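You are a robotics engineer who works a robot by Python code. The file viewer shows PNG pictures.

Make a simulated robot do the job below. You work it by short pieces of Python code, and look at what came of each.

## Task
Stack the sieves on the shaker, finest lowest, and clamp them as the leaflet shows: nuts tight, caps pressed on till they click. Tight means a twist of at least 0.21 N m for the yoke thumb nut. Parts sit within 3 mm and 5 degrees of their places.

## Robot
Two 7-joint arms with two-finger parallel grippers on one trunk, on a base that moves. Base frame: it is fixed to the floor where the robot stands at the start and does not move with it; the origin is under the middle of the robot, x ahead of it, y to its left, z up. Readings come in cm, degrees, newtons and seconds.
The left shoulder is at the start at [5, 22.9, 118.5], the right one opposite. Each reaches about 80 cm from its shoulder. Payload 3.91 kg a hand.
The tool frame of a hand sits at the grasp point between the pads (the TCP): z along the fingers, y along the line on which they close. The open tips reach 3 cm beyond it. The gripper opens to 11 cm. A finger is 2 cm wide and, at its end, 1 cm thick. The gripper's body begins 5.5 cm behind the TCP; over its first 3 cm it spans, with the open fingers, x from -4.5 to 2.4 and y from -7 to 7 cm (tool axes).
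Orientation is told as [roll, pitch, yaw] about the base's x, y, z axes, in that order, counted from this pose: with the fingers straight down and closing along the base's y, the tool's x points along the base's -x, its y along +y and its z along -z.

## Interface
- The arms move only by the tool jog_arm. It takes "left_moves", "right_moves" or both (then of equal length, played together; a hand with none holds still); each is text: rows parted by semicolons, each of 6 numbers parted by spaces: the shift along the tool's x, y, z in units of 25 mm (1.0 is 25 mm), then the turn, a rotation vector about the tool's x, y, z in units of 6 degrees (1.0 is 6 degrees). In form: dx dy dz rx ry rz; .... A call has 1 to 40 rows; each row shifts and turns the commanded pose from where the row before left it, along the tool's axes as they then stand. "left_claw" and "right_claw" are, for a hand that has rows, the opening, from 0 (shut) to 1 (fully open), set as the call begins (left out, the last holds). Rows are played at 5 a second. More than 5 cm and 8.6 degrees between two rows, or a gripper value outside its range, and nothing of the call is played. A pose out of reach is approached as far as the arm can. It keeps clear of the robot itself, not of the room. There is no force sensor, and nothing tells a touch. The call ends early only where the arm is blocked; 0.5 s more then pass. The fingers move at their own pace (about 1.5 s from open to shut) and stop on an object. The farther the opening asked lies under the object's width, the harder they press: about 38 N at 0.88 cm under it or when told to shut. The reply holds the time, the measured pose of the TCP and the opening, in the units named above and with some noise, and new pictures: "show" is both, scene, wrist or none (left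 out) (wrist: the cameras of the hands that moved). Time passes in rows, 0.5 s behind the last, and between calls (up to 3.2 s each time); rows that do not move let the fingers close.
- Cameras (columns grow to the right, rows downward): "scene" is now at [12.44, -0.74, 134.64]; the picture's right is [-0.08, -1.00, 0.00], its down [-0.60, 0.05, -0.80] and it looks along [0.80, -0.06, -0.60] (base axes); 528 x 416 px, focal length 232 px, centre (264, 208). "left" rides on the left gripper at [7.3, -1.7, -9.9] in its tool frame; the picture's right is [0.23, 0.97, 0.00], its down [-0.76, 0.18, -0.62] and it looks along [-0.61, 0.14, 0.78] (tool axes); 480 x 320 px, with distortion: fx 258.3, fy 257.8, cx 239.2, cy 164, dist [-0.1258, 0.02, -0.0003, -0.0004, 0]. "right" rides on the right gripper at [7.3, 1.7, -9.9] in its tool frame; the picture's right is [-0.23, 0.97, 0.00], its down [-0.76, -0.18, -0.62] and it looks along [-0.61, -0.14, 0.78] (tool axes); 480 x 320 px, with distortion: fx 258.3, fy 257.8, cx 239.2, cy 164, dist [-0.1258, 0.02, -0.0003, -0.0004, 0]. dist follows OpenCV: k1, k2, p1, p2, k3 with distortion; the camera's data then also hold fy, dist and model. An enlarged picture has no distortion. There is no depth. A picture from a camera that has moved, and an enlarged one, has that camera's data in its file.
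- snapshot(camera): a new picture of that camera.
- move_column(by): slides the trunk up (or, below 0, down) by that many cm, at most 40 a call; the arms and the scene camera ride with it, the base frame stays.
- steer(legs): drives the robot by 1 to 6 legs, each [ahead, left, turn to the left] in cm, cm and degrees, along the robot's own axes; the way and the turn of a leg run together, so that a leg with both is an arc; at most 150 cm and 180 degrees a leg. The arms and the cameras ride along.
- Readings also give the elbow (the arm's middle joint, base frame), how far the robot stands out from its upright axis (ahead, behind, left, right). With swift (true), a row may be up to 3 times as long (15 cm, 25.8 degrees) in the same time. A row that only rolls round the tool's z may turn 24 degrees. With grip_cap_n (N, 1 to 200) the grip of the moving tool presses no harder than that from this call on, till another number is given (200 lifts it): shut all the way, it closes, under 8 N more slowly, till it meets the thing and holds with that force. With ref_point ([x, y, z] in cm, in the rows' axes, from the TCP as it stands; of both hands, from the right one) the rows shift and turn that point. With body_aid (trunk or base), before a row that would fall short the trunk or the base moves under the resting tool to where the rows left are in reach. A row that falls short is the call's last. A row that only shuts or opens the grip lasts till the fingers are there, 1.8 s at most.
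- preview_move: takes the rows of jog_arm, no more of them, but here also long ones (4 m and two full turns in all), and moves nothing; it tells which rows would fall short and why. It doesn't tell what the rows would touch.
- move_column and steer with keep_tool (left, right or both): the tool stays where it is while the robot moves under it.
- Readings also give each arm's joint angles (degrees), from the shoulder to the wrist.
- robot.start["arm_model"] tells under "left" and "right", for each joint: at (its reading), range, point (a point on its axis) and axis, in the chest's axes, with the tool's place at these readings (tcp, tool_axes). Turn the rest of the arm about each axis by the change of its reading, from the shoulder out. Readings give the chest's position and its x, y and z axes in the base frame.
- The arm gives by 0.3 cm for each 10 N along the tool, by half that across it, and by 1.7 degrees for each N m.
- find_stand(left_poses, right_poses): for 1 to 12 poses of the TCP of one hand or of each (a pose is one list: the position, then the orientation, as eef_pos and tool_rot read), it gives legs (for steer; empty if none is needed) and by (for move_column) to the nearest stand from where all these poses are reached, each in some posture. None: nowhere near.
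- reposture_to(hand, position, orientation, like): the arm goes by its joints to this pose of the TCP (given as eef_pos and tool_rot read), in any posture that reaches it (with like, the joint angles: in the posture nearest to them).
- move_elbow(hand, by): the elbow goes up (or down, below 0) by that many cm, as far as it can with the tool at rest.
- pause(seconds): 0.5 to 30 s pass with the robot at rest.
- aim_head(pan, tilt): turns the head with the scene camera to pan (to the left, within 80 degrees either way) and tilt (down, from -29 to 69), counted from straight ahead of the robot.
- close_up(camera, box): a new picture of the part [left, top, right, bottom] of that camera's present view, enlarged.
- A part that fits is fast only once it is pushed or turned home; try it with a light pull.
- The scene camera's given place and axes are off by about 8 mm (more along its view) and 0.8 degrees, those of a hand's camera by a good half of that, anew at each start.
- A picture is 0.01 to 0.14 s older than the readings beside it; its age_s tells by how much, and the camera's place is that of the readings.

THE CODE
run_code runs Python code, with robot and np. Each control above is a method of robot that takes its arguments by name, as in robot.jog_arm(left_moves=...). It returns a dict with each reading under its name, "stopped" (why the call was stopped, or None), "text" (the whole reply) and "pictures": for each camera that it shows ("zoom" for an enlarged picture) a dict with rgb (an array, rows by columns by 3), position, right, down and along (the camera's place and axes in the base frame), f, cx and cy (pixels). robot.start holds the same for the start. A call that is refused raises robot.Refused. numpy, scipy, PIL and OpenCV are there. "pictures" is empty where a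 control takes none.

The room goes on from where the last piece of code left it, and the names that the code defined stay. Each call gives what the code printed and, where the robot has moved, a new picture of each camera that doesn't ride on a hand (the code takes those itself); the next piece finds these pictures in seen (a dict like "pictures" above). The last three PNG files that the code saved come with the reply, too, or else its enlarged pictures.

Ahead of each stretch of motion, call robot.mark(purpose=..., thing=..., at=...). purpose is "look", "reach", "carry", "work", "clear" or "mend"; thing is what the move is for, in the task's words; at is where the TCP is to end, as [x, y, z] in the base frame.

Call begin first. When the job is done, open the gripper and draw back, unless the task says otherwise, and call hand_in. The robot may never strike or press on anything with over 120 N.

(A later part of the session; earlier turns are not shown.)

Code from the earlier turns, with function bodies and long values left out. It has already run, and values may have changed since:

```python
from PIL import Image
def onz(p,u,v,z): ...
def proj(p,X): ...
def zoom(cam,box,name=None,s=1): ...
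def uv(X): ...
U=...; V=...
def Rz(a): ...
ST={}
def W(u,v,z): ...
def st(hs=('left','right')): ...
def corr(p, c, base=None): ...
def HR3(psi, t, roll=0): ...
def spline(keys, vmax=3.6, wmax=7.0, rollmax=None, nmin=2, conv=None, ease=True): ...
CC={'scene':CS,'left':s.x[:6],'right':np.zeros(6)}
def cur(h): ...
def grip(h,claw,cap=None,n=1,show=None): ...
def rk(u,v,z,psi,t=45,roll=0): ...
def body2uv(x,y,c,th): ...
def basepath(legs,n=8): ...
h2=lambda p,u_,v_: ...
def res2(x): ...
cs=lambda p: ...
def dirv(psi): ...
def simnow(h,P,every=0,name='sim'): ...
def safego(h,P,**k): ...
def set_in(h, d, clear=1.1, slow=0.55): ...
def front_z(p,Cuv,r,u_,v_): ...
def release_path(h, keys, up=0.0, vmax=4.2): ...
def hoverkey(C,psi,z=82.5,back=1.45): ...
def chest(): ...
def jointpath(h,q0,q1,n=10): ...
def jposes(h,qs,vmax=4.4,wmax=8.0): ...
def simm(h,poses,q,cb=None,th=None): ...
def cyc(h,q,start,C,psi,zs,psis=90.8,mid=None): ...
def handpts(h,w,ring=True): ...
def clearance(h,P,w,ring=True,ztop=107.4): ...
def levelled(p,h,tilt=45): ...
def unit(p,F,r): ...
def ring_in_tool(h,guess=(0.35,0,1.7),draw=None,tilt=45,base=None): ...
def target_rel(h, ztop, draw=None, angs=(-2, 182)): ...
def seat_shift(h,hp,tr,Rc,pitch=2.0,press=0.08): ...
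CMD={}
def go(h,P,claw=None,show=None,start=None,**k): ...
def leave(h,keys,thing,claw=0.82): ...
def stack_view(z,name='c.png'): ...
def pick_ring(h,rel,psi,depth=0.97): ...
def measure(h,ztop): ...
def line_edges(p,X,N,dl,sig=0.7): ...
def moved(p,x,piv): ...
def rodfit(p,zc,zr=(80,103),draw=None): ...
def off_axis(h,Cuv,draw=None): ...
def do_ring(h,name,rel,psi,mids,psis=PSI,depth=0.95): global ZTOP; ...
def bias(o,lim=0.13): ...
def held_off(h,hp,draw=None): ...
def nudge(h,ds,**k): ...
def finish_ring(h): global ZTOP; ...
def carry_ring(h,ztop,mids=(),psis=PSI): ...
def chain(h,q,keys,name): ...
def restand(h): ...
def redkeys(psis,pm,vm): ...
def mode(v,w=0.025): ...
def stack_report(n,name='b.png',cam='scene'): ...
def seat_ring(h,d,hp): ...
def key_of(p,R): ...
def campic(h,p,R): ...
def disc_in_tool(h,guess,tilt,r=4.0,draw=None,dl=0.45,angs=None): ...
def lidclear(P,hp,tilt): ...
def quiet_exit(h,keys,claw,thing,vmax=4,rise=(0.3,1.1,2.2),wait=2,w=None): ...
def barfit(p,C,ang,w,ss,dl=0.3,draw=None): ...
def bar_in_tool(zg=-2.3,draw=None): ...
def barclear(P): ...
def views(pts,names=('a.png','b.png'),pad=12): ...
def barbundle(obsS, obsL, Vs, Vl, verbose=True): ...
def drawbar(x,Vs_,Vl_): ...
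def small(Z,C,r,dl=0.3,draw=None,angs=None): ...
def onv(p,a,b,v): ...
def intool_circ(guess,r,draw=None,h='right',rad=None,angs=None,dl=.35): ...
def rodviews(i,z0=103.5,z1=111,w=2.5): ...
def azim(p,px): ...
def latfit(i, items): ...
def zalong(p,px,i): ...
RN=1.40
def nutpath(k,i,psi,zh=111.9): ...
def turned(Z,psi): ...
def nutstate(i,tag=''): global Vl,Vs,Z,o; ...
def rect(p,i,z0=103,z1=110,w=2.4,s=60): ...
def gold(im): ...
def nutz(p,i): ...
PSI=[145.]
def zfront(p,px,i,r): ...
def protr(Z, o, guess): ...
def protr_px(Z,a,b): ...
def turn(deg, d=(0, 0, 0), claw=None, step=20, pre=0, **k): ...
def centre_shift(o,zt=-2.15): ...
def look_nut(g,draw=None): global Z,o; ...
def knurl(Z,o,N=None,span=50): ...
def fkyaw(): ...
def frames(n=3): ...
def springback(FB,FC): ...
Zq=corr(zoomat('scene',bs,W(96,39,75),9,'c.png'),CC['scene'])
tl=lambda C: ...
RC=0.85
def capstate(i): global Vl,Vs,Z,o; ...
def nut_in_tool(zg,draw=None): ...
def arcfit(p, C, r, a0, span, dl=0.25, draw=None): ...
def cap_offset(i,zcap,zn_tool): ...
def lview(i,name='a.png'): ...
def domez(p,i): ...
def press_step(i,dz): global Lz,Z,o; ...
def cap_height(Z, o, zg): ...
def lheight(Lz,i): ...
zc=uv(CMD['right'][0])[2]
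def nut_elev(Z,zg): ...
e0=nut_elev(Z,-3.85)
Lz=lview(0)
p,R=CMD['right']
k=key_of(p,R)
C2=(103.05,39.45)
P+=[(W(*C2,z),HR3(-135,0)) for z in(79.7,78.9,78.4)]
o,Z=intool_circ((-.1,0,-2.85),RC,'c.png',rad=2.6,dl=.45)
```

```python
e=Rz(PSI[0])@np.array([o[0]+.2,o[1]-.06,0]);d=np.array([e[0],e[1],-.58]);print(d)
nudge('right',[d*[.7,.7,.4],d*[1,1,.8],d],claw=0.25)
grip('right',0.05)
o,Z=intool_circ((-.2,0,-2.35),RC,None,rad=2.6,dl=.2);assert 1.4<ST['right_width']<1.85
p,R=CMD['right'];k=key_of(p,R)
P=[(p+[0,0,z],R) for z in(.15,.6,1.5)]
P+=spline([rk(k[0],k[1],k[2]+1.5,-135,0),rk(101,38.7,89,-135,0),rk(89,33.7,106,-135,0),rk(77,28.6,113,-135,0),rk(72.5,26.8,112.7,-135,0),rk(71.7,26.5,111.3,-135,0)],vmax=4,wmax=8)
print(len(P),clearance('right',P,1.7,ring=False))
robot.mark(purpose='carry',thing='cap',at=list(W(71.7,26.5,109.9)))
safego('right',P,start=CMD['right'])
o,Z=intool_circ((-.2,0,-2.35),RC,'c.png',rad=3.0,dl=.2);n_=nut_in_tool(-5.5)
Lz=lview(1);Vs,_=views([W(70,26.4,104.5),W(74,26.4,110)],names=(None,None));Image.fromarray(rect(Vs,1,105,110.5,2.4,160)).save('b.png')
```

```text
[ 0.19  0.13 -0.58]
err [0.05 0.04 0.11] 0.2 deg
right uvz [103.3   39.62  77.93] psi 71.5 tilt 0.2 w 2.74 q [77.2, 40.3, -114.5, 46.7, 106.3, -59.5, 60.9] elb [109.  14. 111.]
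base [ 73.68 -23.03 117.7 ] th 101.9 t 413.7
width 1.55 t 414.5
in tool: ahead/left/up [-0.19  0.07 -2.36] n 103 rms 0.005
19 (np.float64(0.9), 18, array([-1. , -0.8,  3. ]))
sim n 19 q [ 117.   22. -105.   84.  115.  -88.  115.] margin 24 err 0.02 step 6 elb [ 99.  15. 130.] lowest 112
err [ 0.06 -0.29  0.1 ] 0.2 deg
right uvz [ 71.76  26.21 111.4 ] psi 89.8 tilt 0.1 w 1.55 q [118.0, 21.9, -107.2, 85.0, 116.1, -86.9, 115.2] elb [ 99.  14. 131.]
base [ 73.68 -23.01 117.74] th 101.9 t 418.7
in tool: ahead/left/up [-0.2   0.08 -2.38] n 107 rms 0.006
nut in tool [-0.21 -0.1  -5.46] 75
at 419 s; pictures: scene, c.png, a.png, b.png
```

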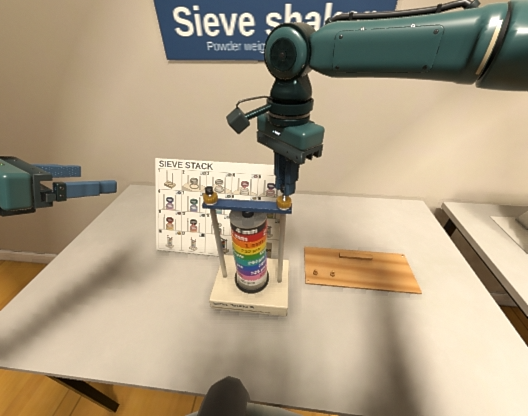

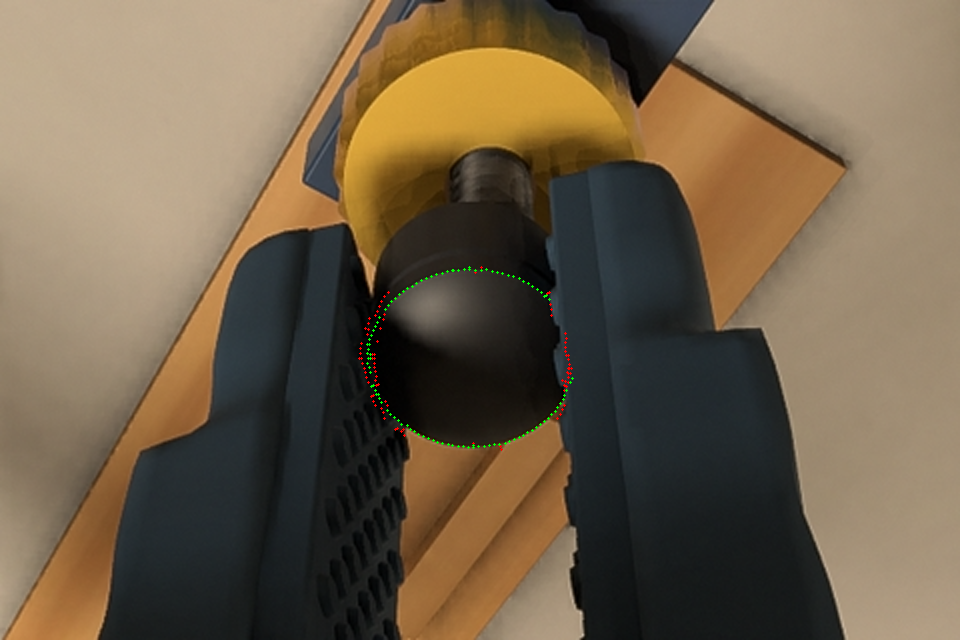

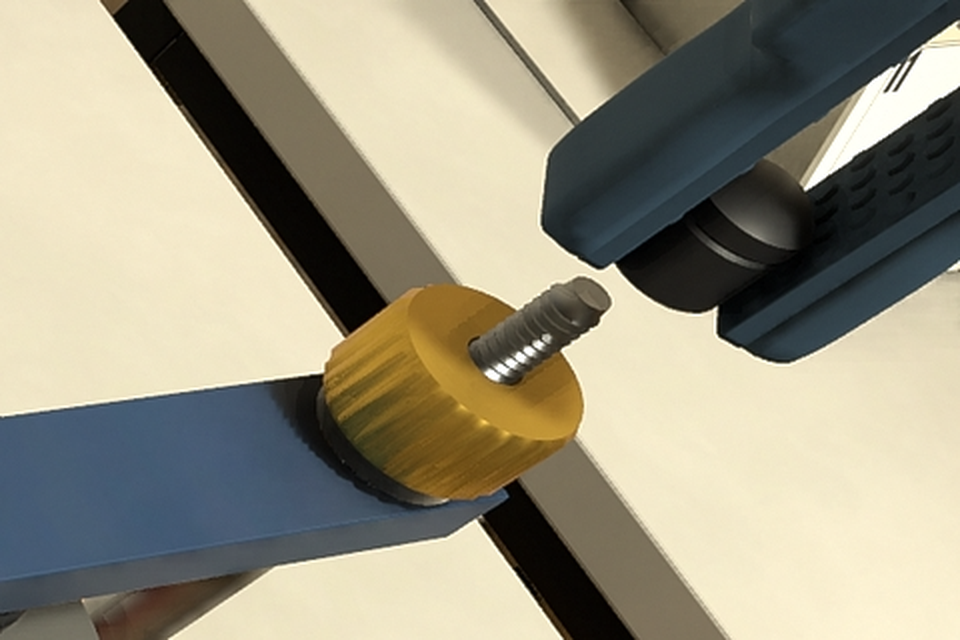

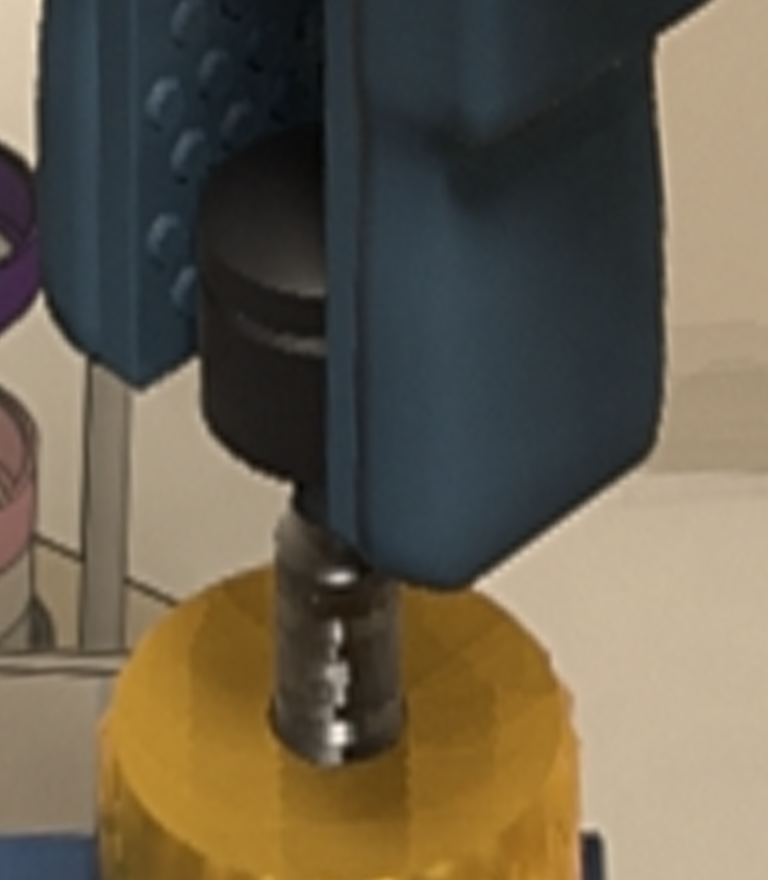

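```python
a,b=.01,.21
nudge('right',[(a,b,z) for z in(-.25,-.55,-.8,-1.0,-1.2,-1.4)])
o,Z=intool_circ((-.2,0,-2.35),RC,None,rad=3.0,dl=.2);h0=cap_height(Z,o,-4.1);print('height before pressing',h0);assert h0<2.15
robot.mark(purpose='work',thing='cap',at=list(W(71.71,26.71,109.6)))
nudge('right',[(0,0,z) for z in(-.3,-.6,-.85,-1.05,-1.2)])
Lz=lview(1);o,Z=intool_circ((-.2,0,-2.35),RC,'c.png',rad=3.0,dl=.2);print('height pressed',cap_height(Z,o,-3.8),lheight(Lz,1),uv(CMD['right'][0]))
```

```text
err [ 0.16 -0.14  0.01] 0.2 deg
right uvz [ 71.87  26.57 109.91] psi 89.8 tilt 0.1 w 1.55 q [116.5, 22.2, -107.7, 85.5, 114.8, -85.5, 115.2] elb [ 99.  15. 130.]
base [ 73.66 -23.02 117.74] th 101.9 t 420.2
in tool: ahead/left/up [-0.2   0.07 -2.38] n 106 rms 0.005
height before pressing 2.0059825244224143
err [ 0.16 -0.2   1.06] 0.5 deg
right uvz [ 71.87  26.51 109.76] psi 123.5 tilt 0.5 w 1.55 q [116.2, 22.4, -107.6, 85.7, 114.3, -85.0, 115.4] elb [100.  15. 130.]
base [ 73.74 -23.08 117.72] th 101.9 t 421.4
in tool: ahead/left/up [-0.19  0.07 -2.36] n 107 rms 0.006
height pressed 1.6923663422562605 2.0724999999992946 [ 71.71  26.71 108.7 ]
at 421 s; pictures: scene, a.png, c.png
```

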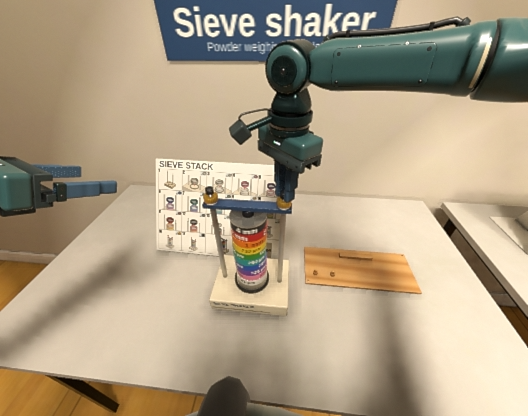

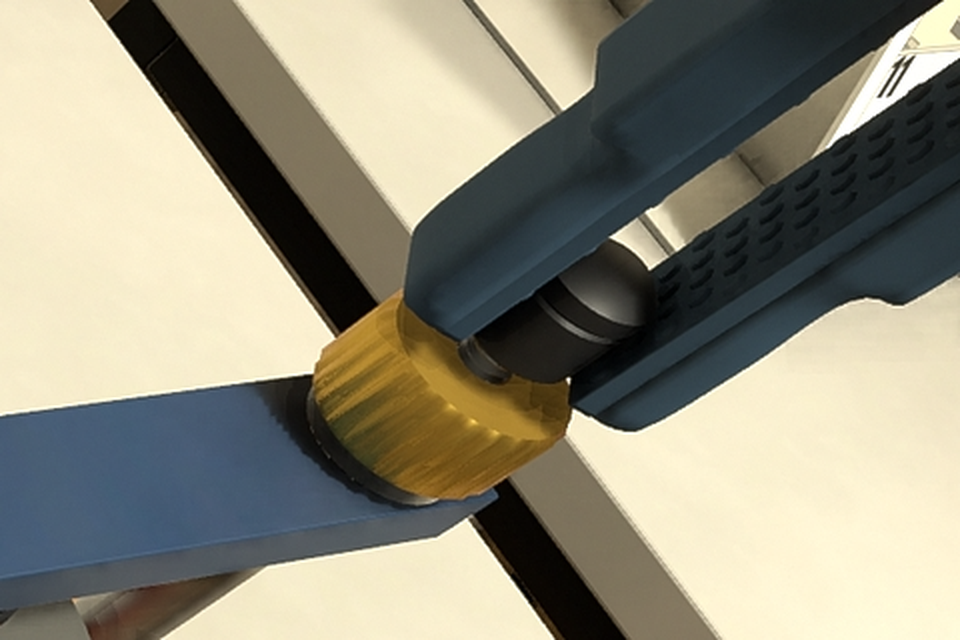

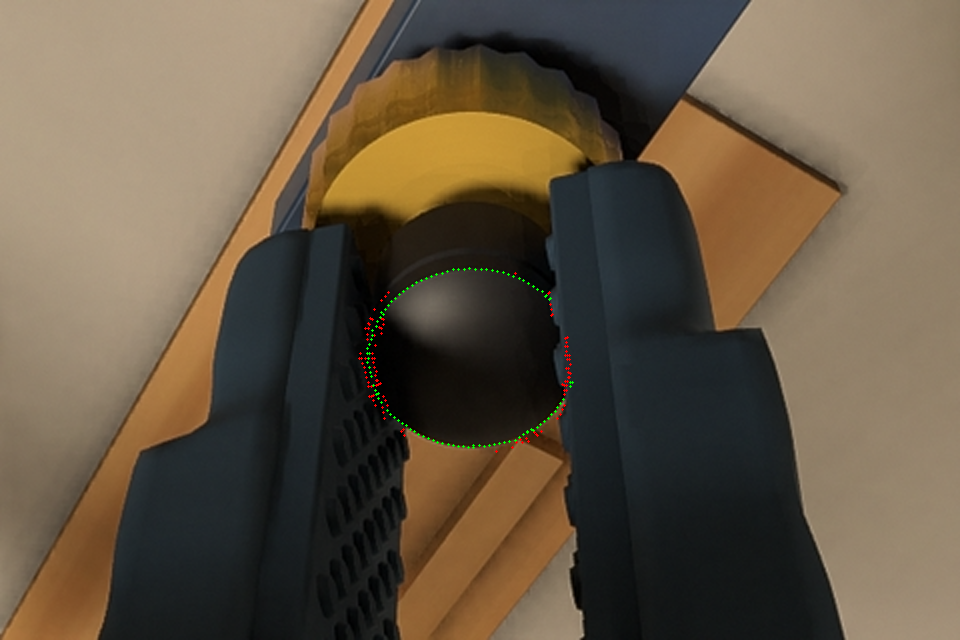

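```python
zc=uv(CMD['right'][0])[2]
nudge('right',[(0,0,a-zc) for a in(109.1,109.5,109.75,109.87)])
o,Z=intool_circ((-.2,0,-2.35),RC,None,rad=3.0,dl=.2);hp=cap_height(Z,o,-3.8);o1=o.copy();print('height under pull',hp)
if hp<1.74:
    robot.mark(purpose='clear',thing='cap',at=list(CMD['right'][0]+[0,0,3]))
    grip('right',0.4);Lz=lview(1);o,Z=intool_circ((-.2,0,-2.55),RC,'c.png',rad=3.0,dl=.25);print('cap in tool moved by',o-o1,'height',cap_height(Z,o,-4.0));st(('right','left'))
```

```text
err [ 0.14 -0.19 -0.1 ] 0.2 deg
right uvz [ 71.85  26.52 109.77] psi 89.9 tilt 0.1 w 1.55 q [116.2, 22.3, -107.4, 85.5, 114.5, -85.5, 115.4] elb [ 99.  15. 130.]
base [ 73.52 -22.98 117.8 ] th 101.9 t 422.3
in tool: ahead/left/up [-0.19  0.07 -2.37] n 106 rms 0.005
height under pull 1.6974534195737618
width 4.43 t 423.1
in tool: ahead/left/up [-0.12  0.14 -2.44] n 121 rms 0.004
cap in tool moved by [ 0.07  0.07 -0.07] height 1.7413544516406745
right uvz [ 71.82  26.58 109.8 ] psi 44.8 tilt 0.1 w 4.43 q [116.2, 22.2, -107.4, 85.3, 114.5, -85.7, 115.3] elb [ 99.  15. 130.]
left uvz [ 37.47  18.63 113.33] psi 67.4 tilt 63.9 w 9.63 q [100.6, 85.4, -93.0, 123.7, 88.0, -32.0, -172.3] elb [ 19. -25. 118.]
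base [ 73.53 -22.95 117.82] th 101.9 t 423.1
at 423 s; pictures: scene, a.png, c.png
```

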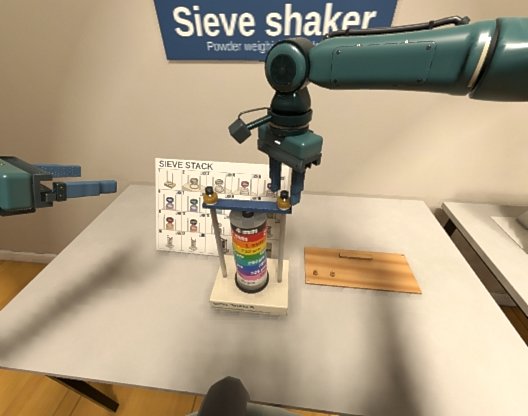

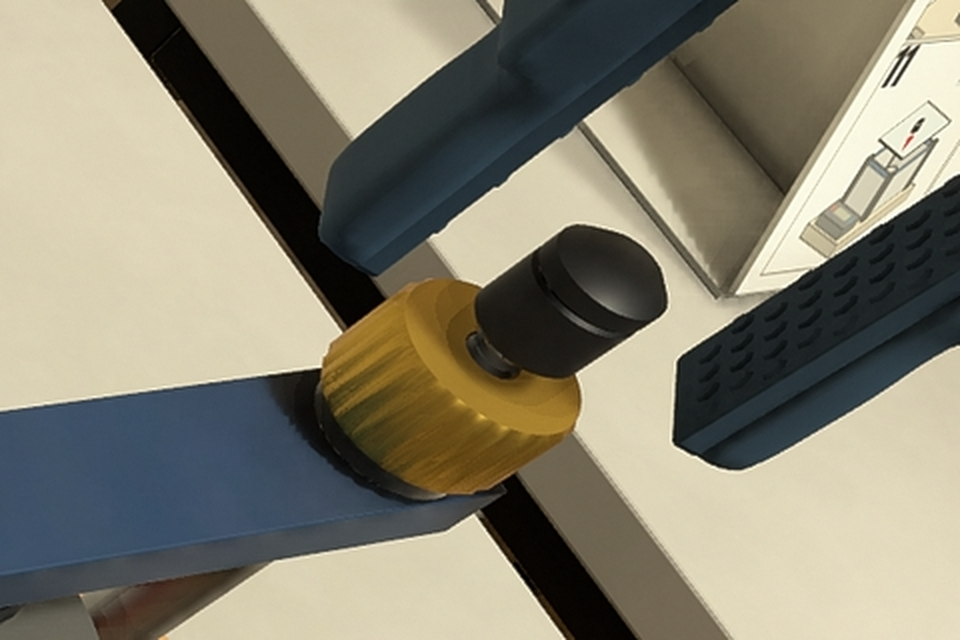

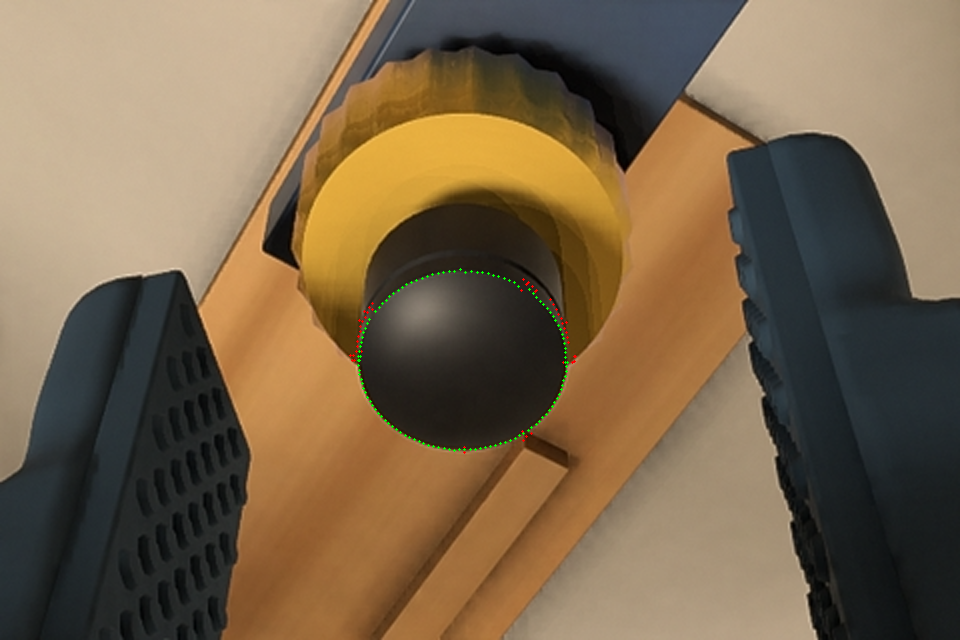

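```python
p,R=CMD['right'];k=key_of(p,R)
P=[(p+[0,0,z],R) for z in(.6,1.8,3.2)]+spline([rk(k[0],k[1],k[2]+3.2,-135,0),rk(76,24.8,115.5,-130,0),rk(90,19,116.5,-105,0)],vmax=4,wmax=8)
print(clearance('right',P[3:],9,ring=False,ztop=108))
robot.mark(purpose='clear',thing='cap',at=list(P[-1][0]))
safego('right',P,claw=0.8,start=CMD['right'])
bs=corr(robot.snapshot(camera='scene')['pictures']['scene'],CC['scene'])
q=proj(bs,np.array([W(52,26,110),W(76,26,110),W(52,18,74),W(76,18,74)]));lo,hi=q.min(0),q.max(0);c=(lo+hi)/2;hh=(hi-lo)[1]/2+4;hw=hh*528/416
Zf=zoom('scene',[c[0]-hw,c[1]-hh,c[0]+hw,c[1]+hh],'a.png',2)
Vs,Vl=views([W(55,26.2,101),W(73.6,26.4,101),W(55,26.2,109),W(73.6,26.4,109)],names=('b.png','c.png'))
```

```text
(np.float64(3.7), 2, array([1. , 4.5, 3. ]))
sim n 11 q [ 128.   57. -102.  112.  117. -101.   83.] margin 14 err 0.02 step 7 elb [116.   6. 129.] lowest 129
err [ 0.08  0.01 -0.09] 0.4 deg
right uvz [ 90.08  19.01 116.41] psi 119.7 tilt 0.3 w 8.81 q [127.4, 57.5, -101.0, 113.0, 116.3, -100.9, 83.2] elb [117.   6. 129.]
base [ 73.74 -23.08 117.77] th 101.9 t 425.8
at 426 s; pictures: scene, a.png, b.png, c.png
```

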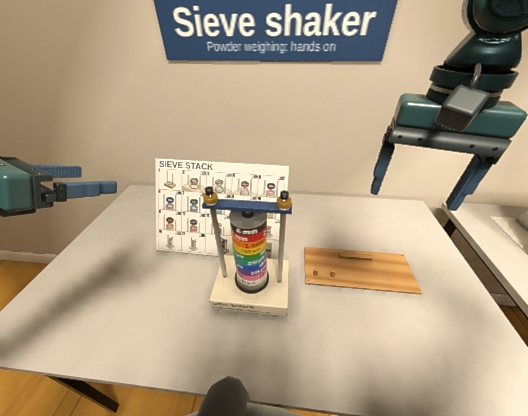

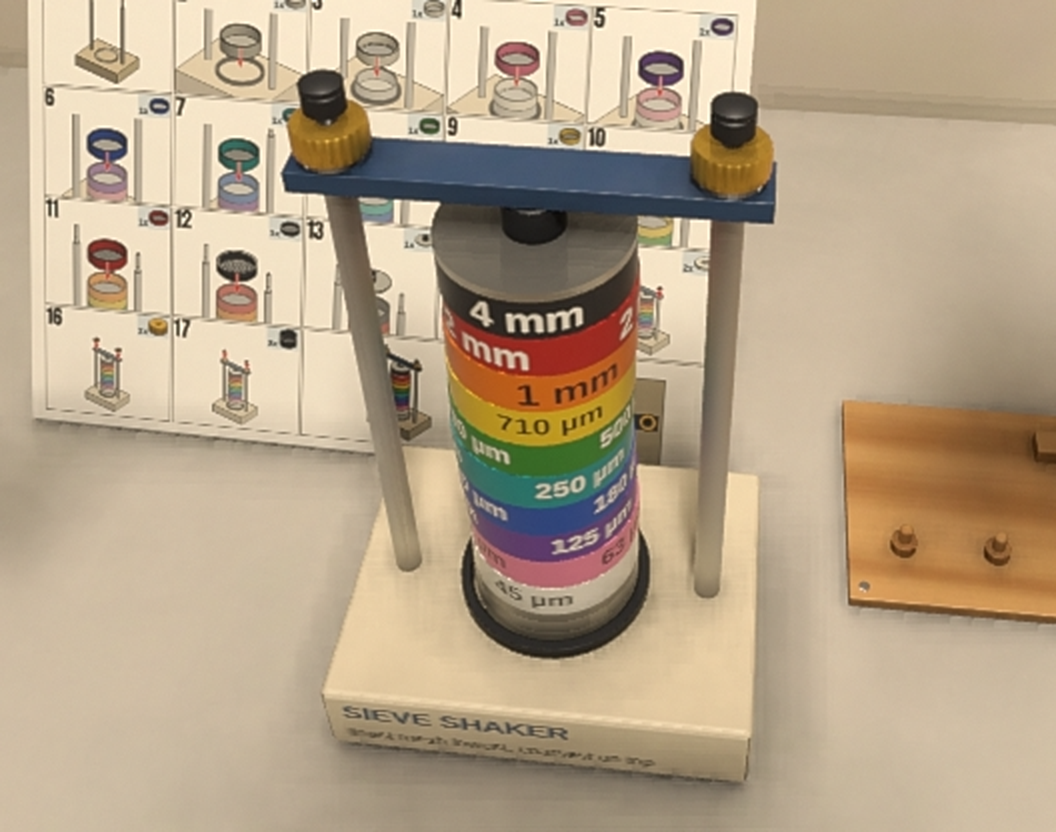

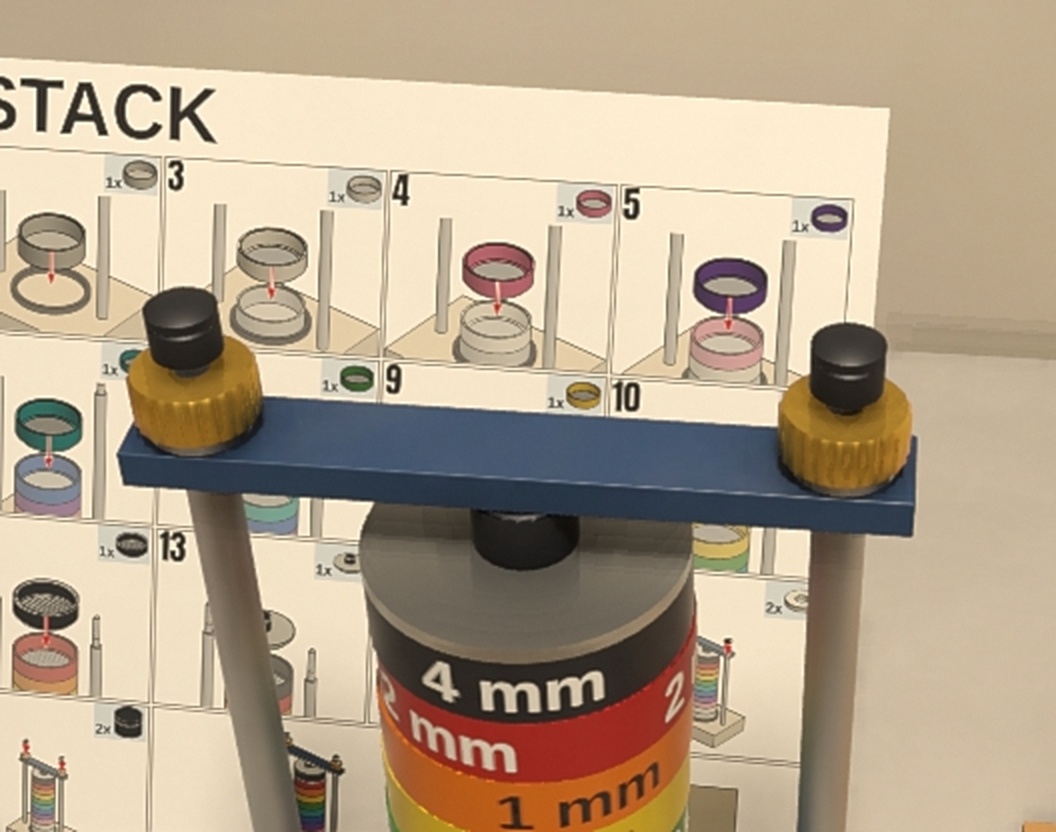

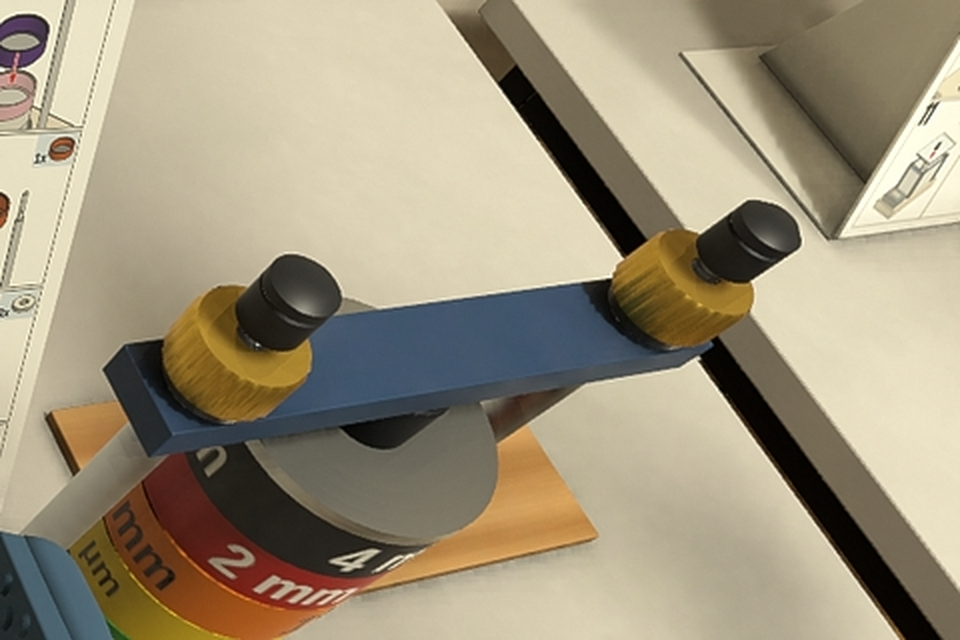

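```python
try: stack_report(10)
except Exception as e: print('failed',e)
st(('left','right'))
```

```text
rodfit du,dv 0.26 0.13 rot [0.13 0.14 0.06] r 0.642 inl [82, 79, 70, 75] 242
right [ 0.08  0.11  0.15  0.03 -0.03 -0.13 -0.06 -0.    0.05  0.14  0.08] 
back  [ nan 0.11 0.17 0.16 0.1  0.04 0.09 0.05 0.05 0.07 0.1 ] 
n [ 896 1300  846  971 1634 1214 1497 1119 1375  972 1114]
left uvz [ 37.45  18.62 113.31] psi 67.3 tilt 63.9 w 9.63 q [100.5, 85.5, -93.1, 123.7, 87.9, -31.9, -172.3] elb [ 19. -25. 119.]
right uvz [ 90.08  19.01 116.41] psi 119.7 tilt 0.3 w 8.81 q [127.4, 57.5, -101.0, 113.0, 116.3, -100.9, 83.2] elb [117.   6. 129.]
base [ 73.74 -23.08 117.77] th 101.9 t 425.8
at 426 s; pictures: b.png
```

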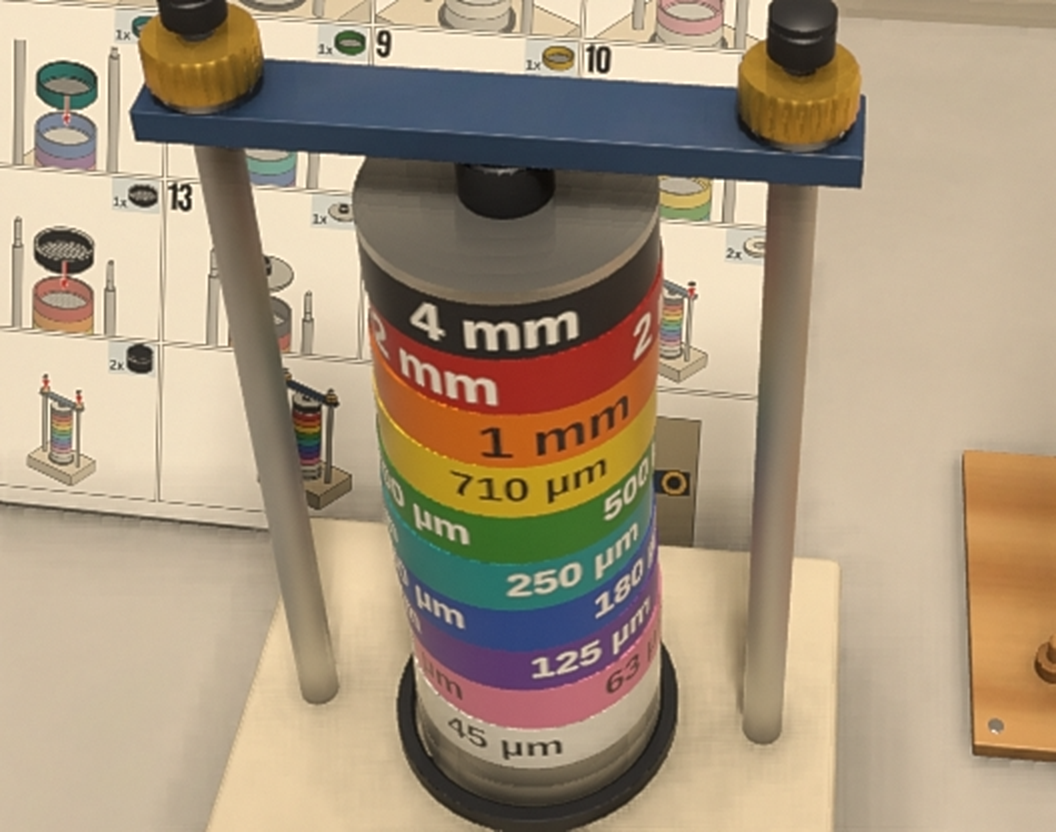

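Request:
hand_in()

```text
Handed in.
```

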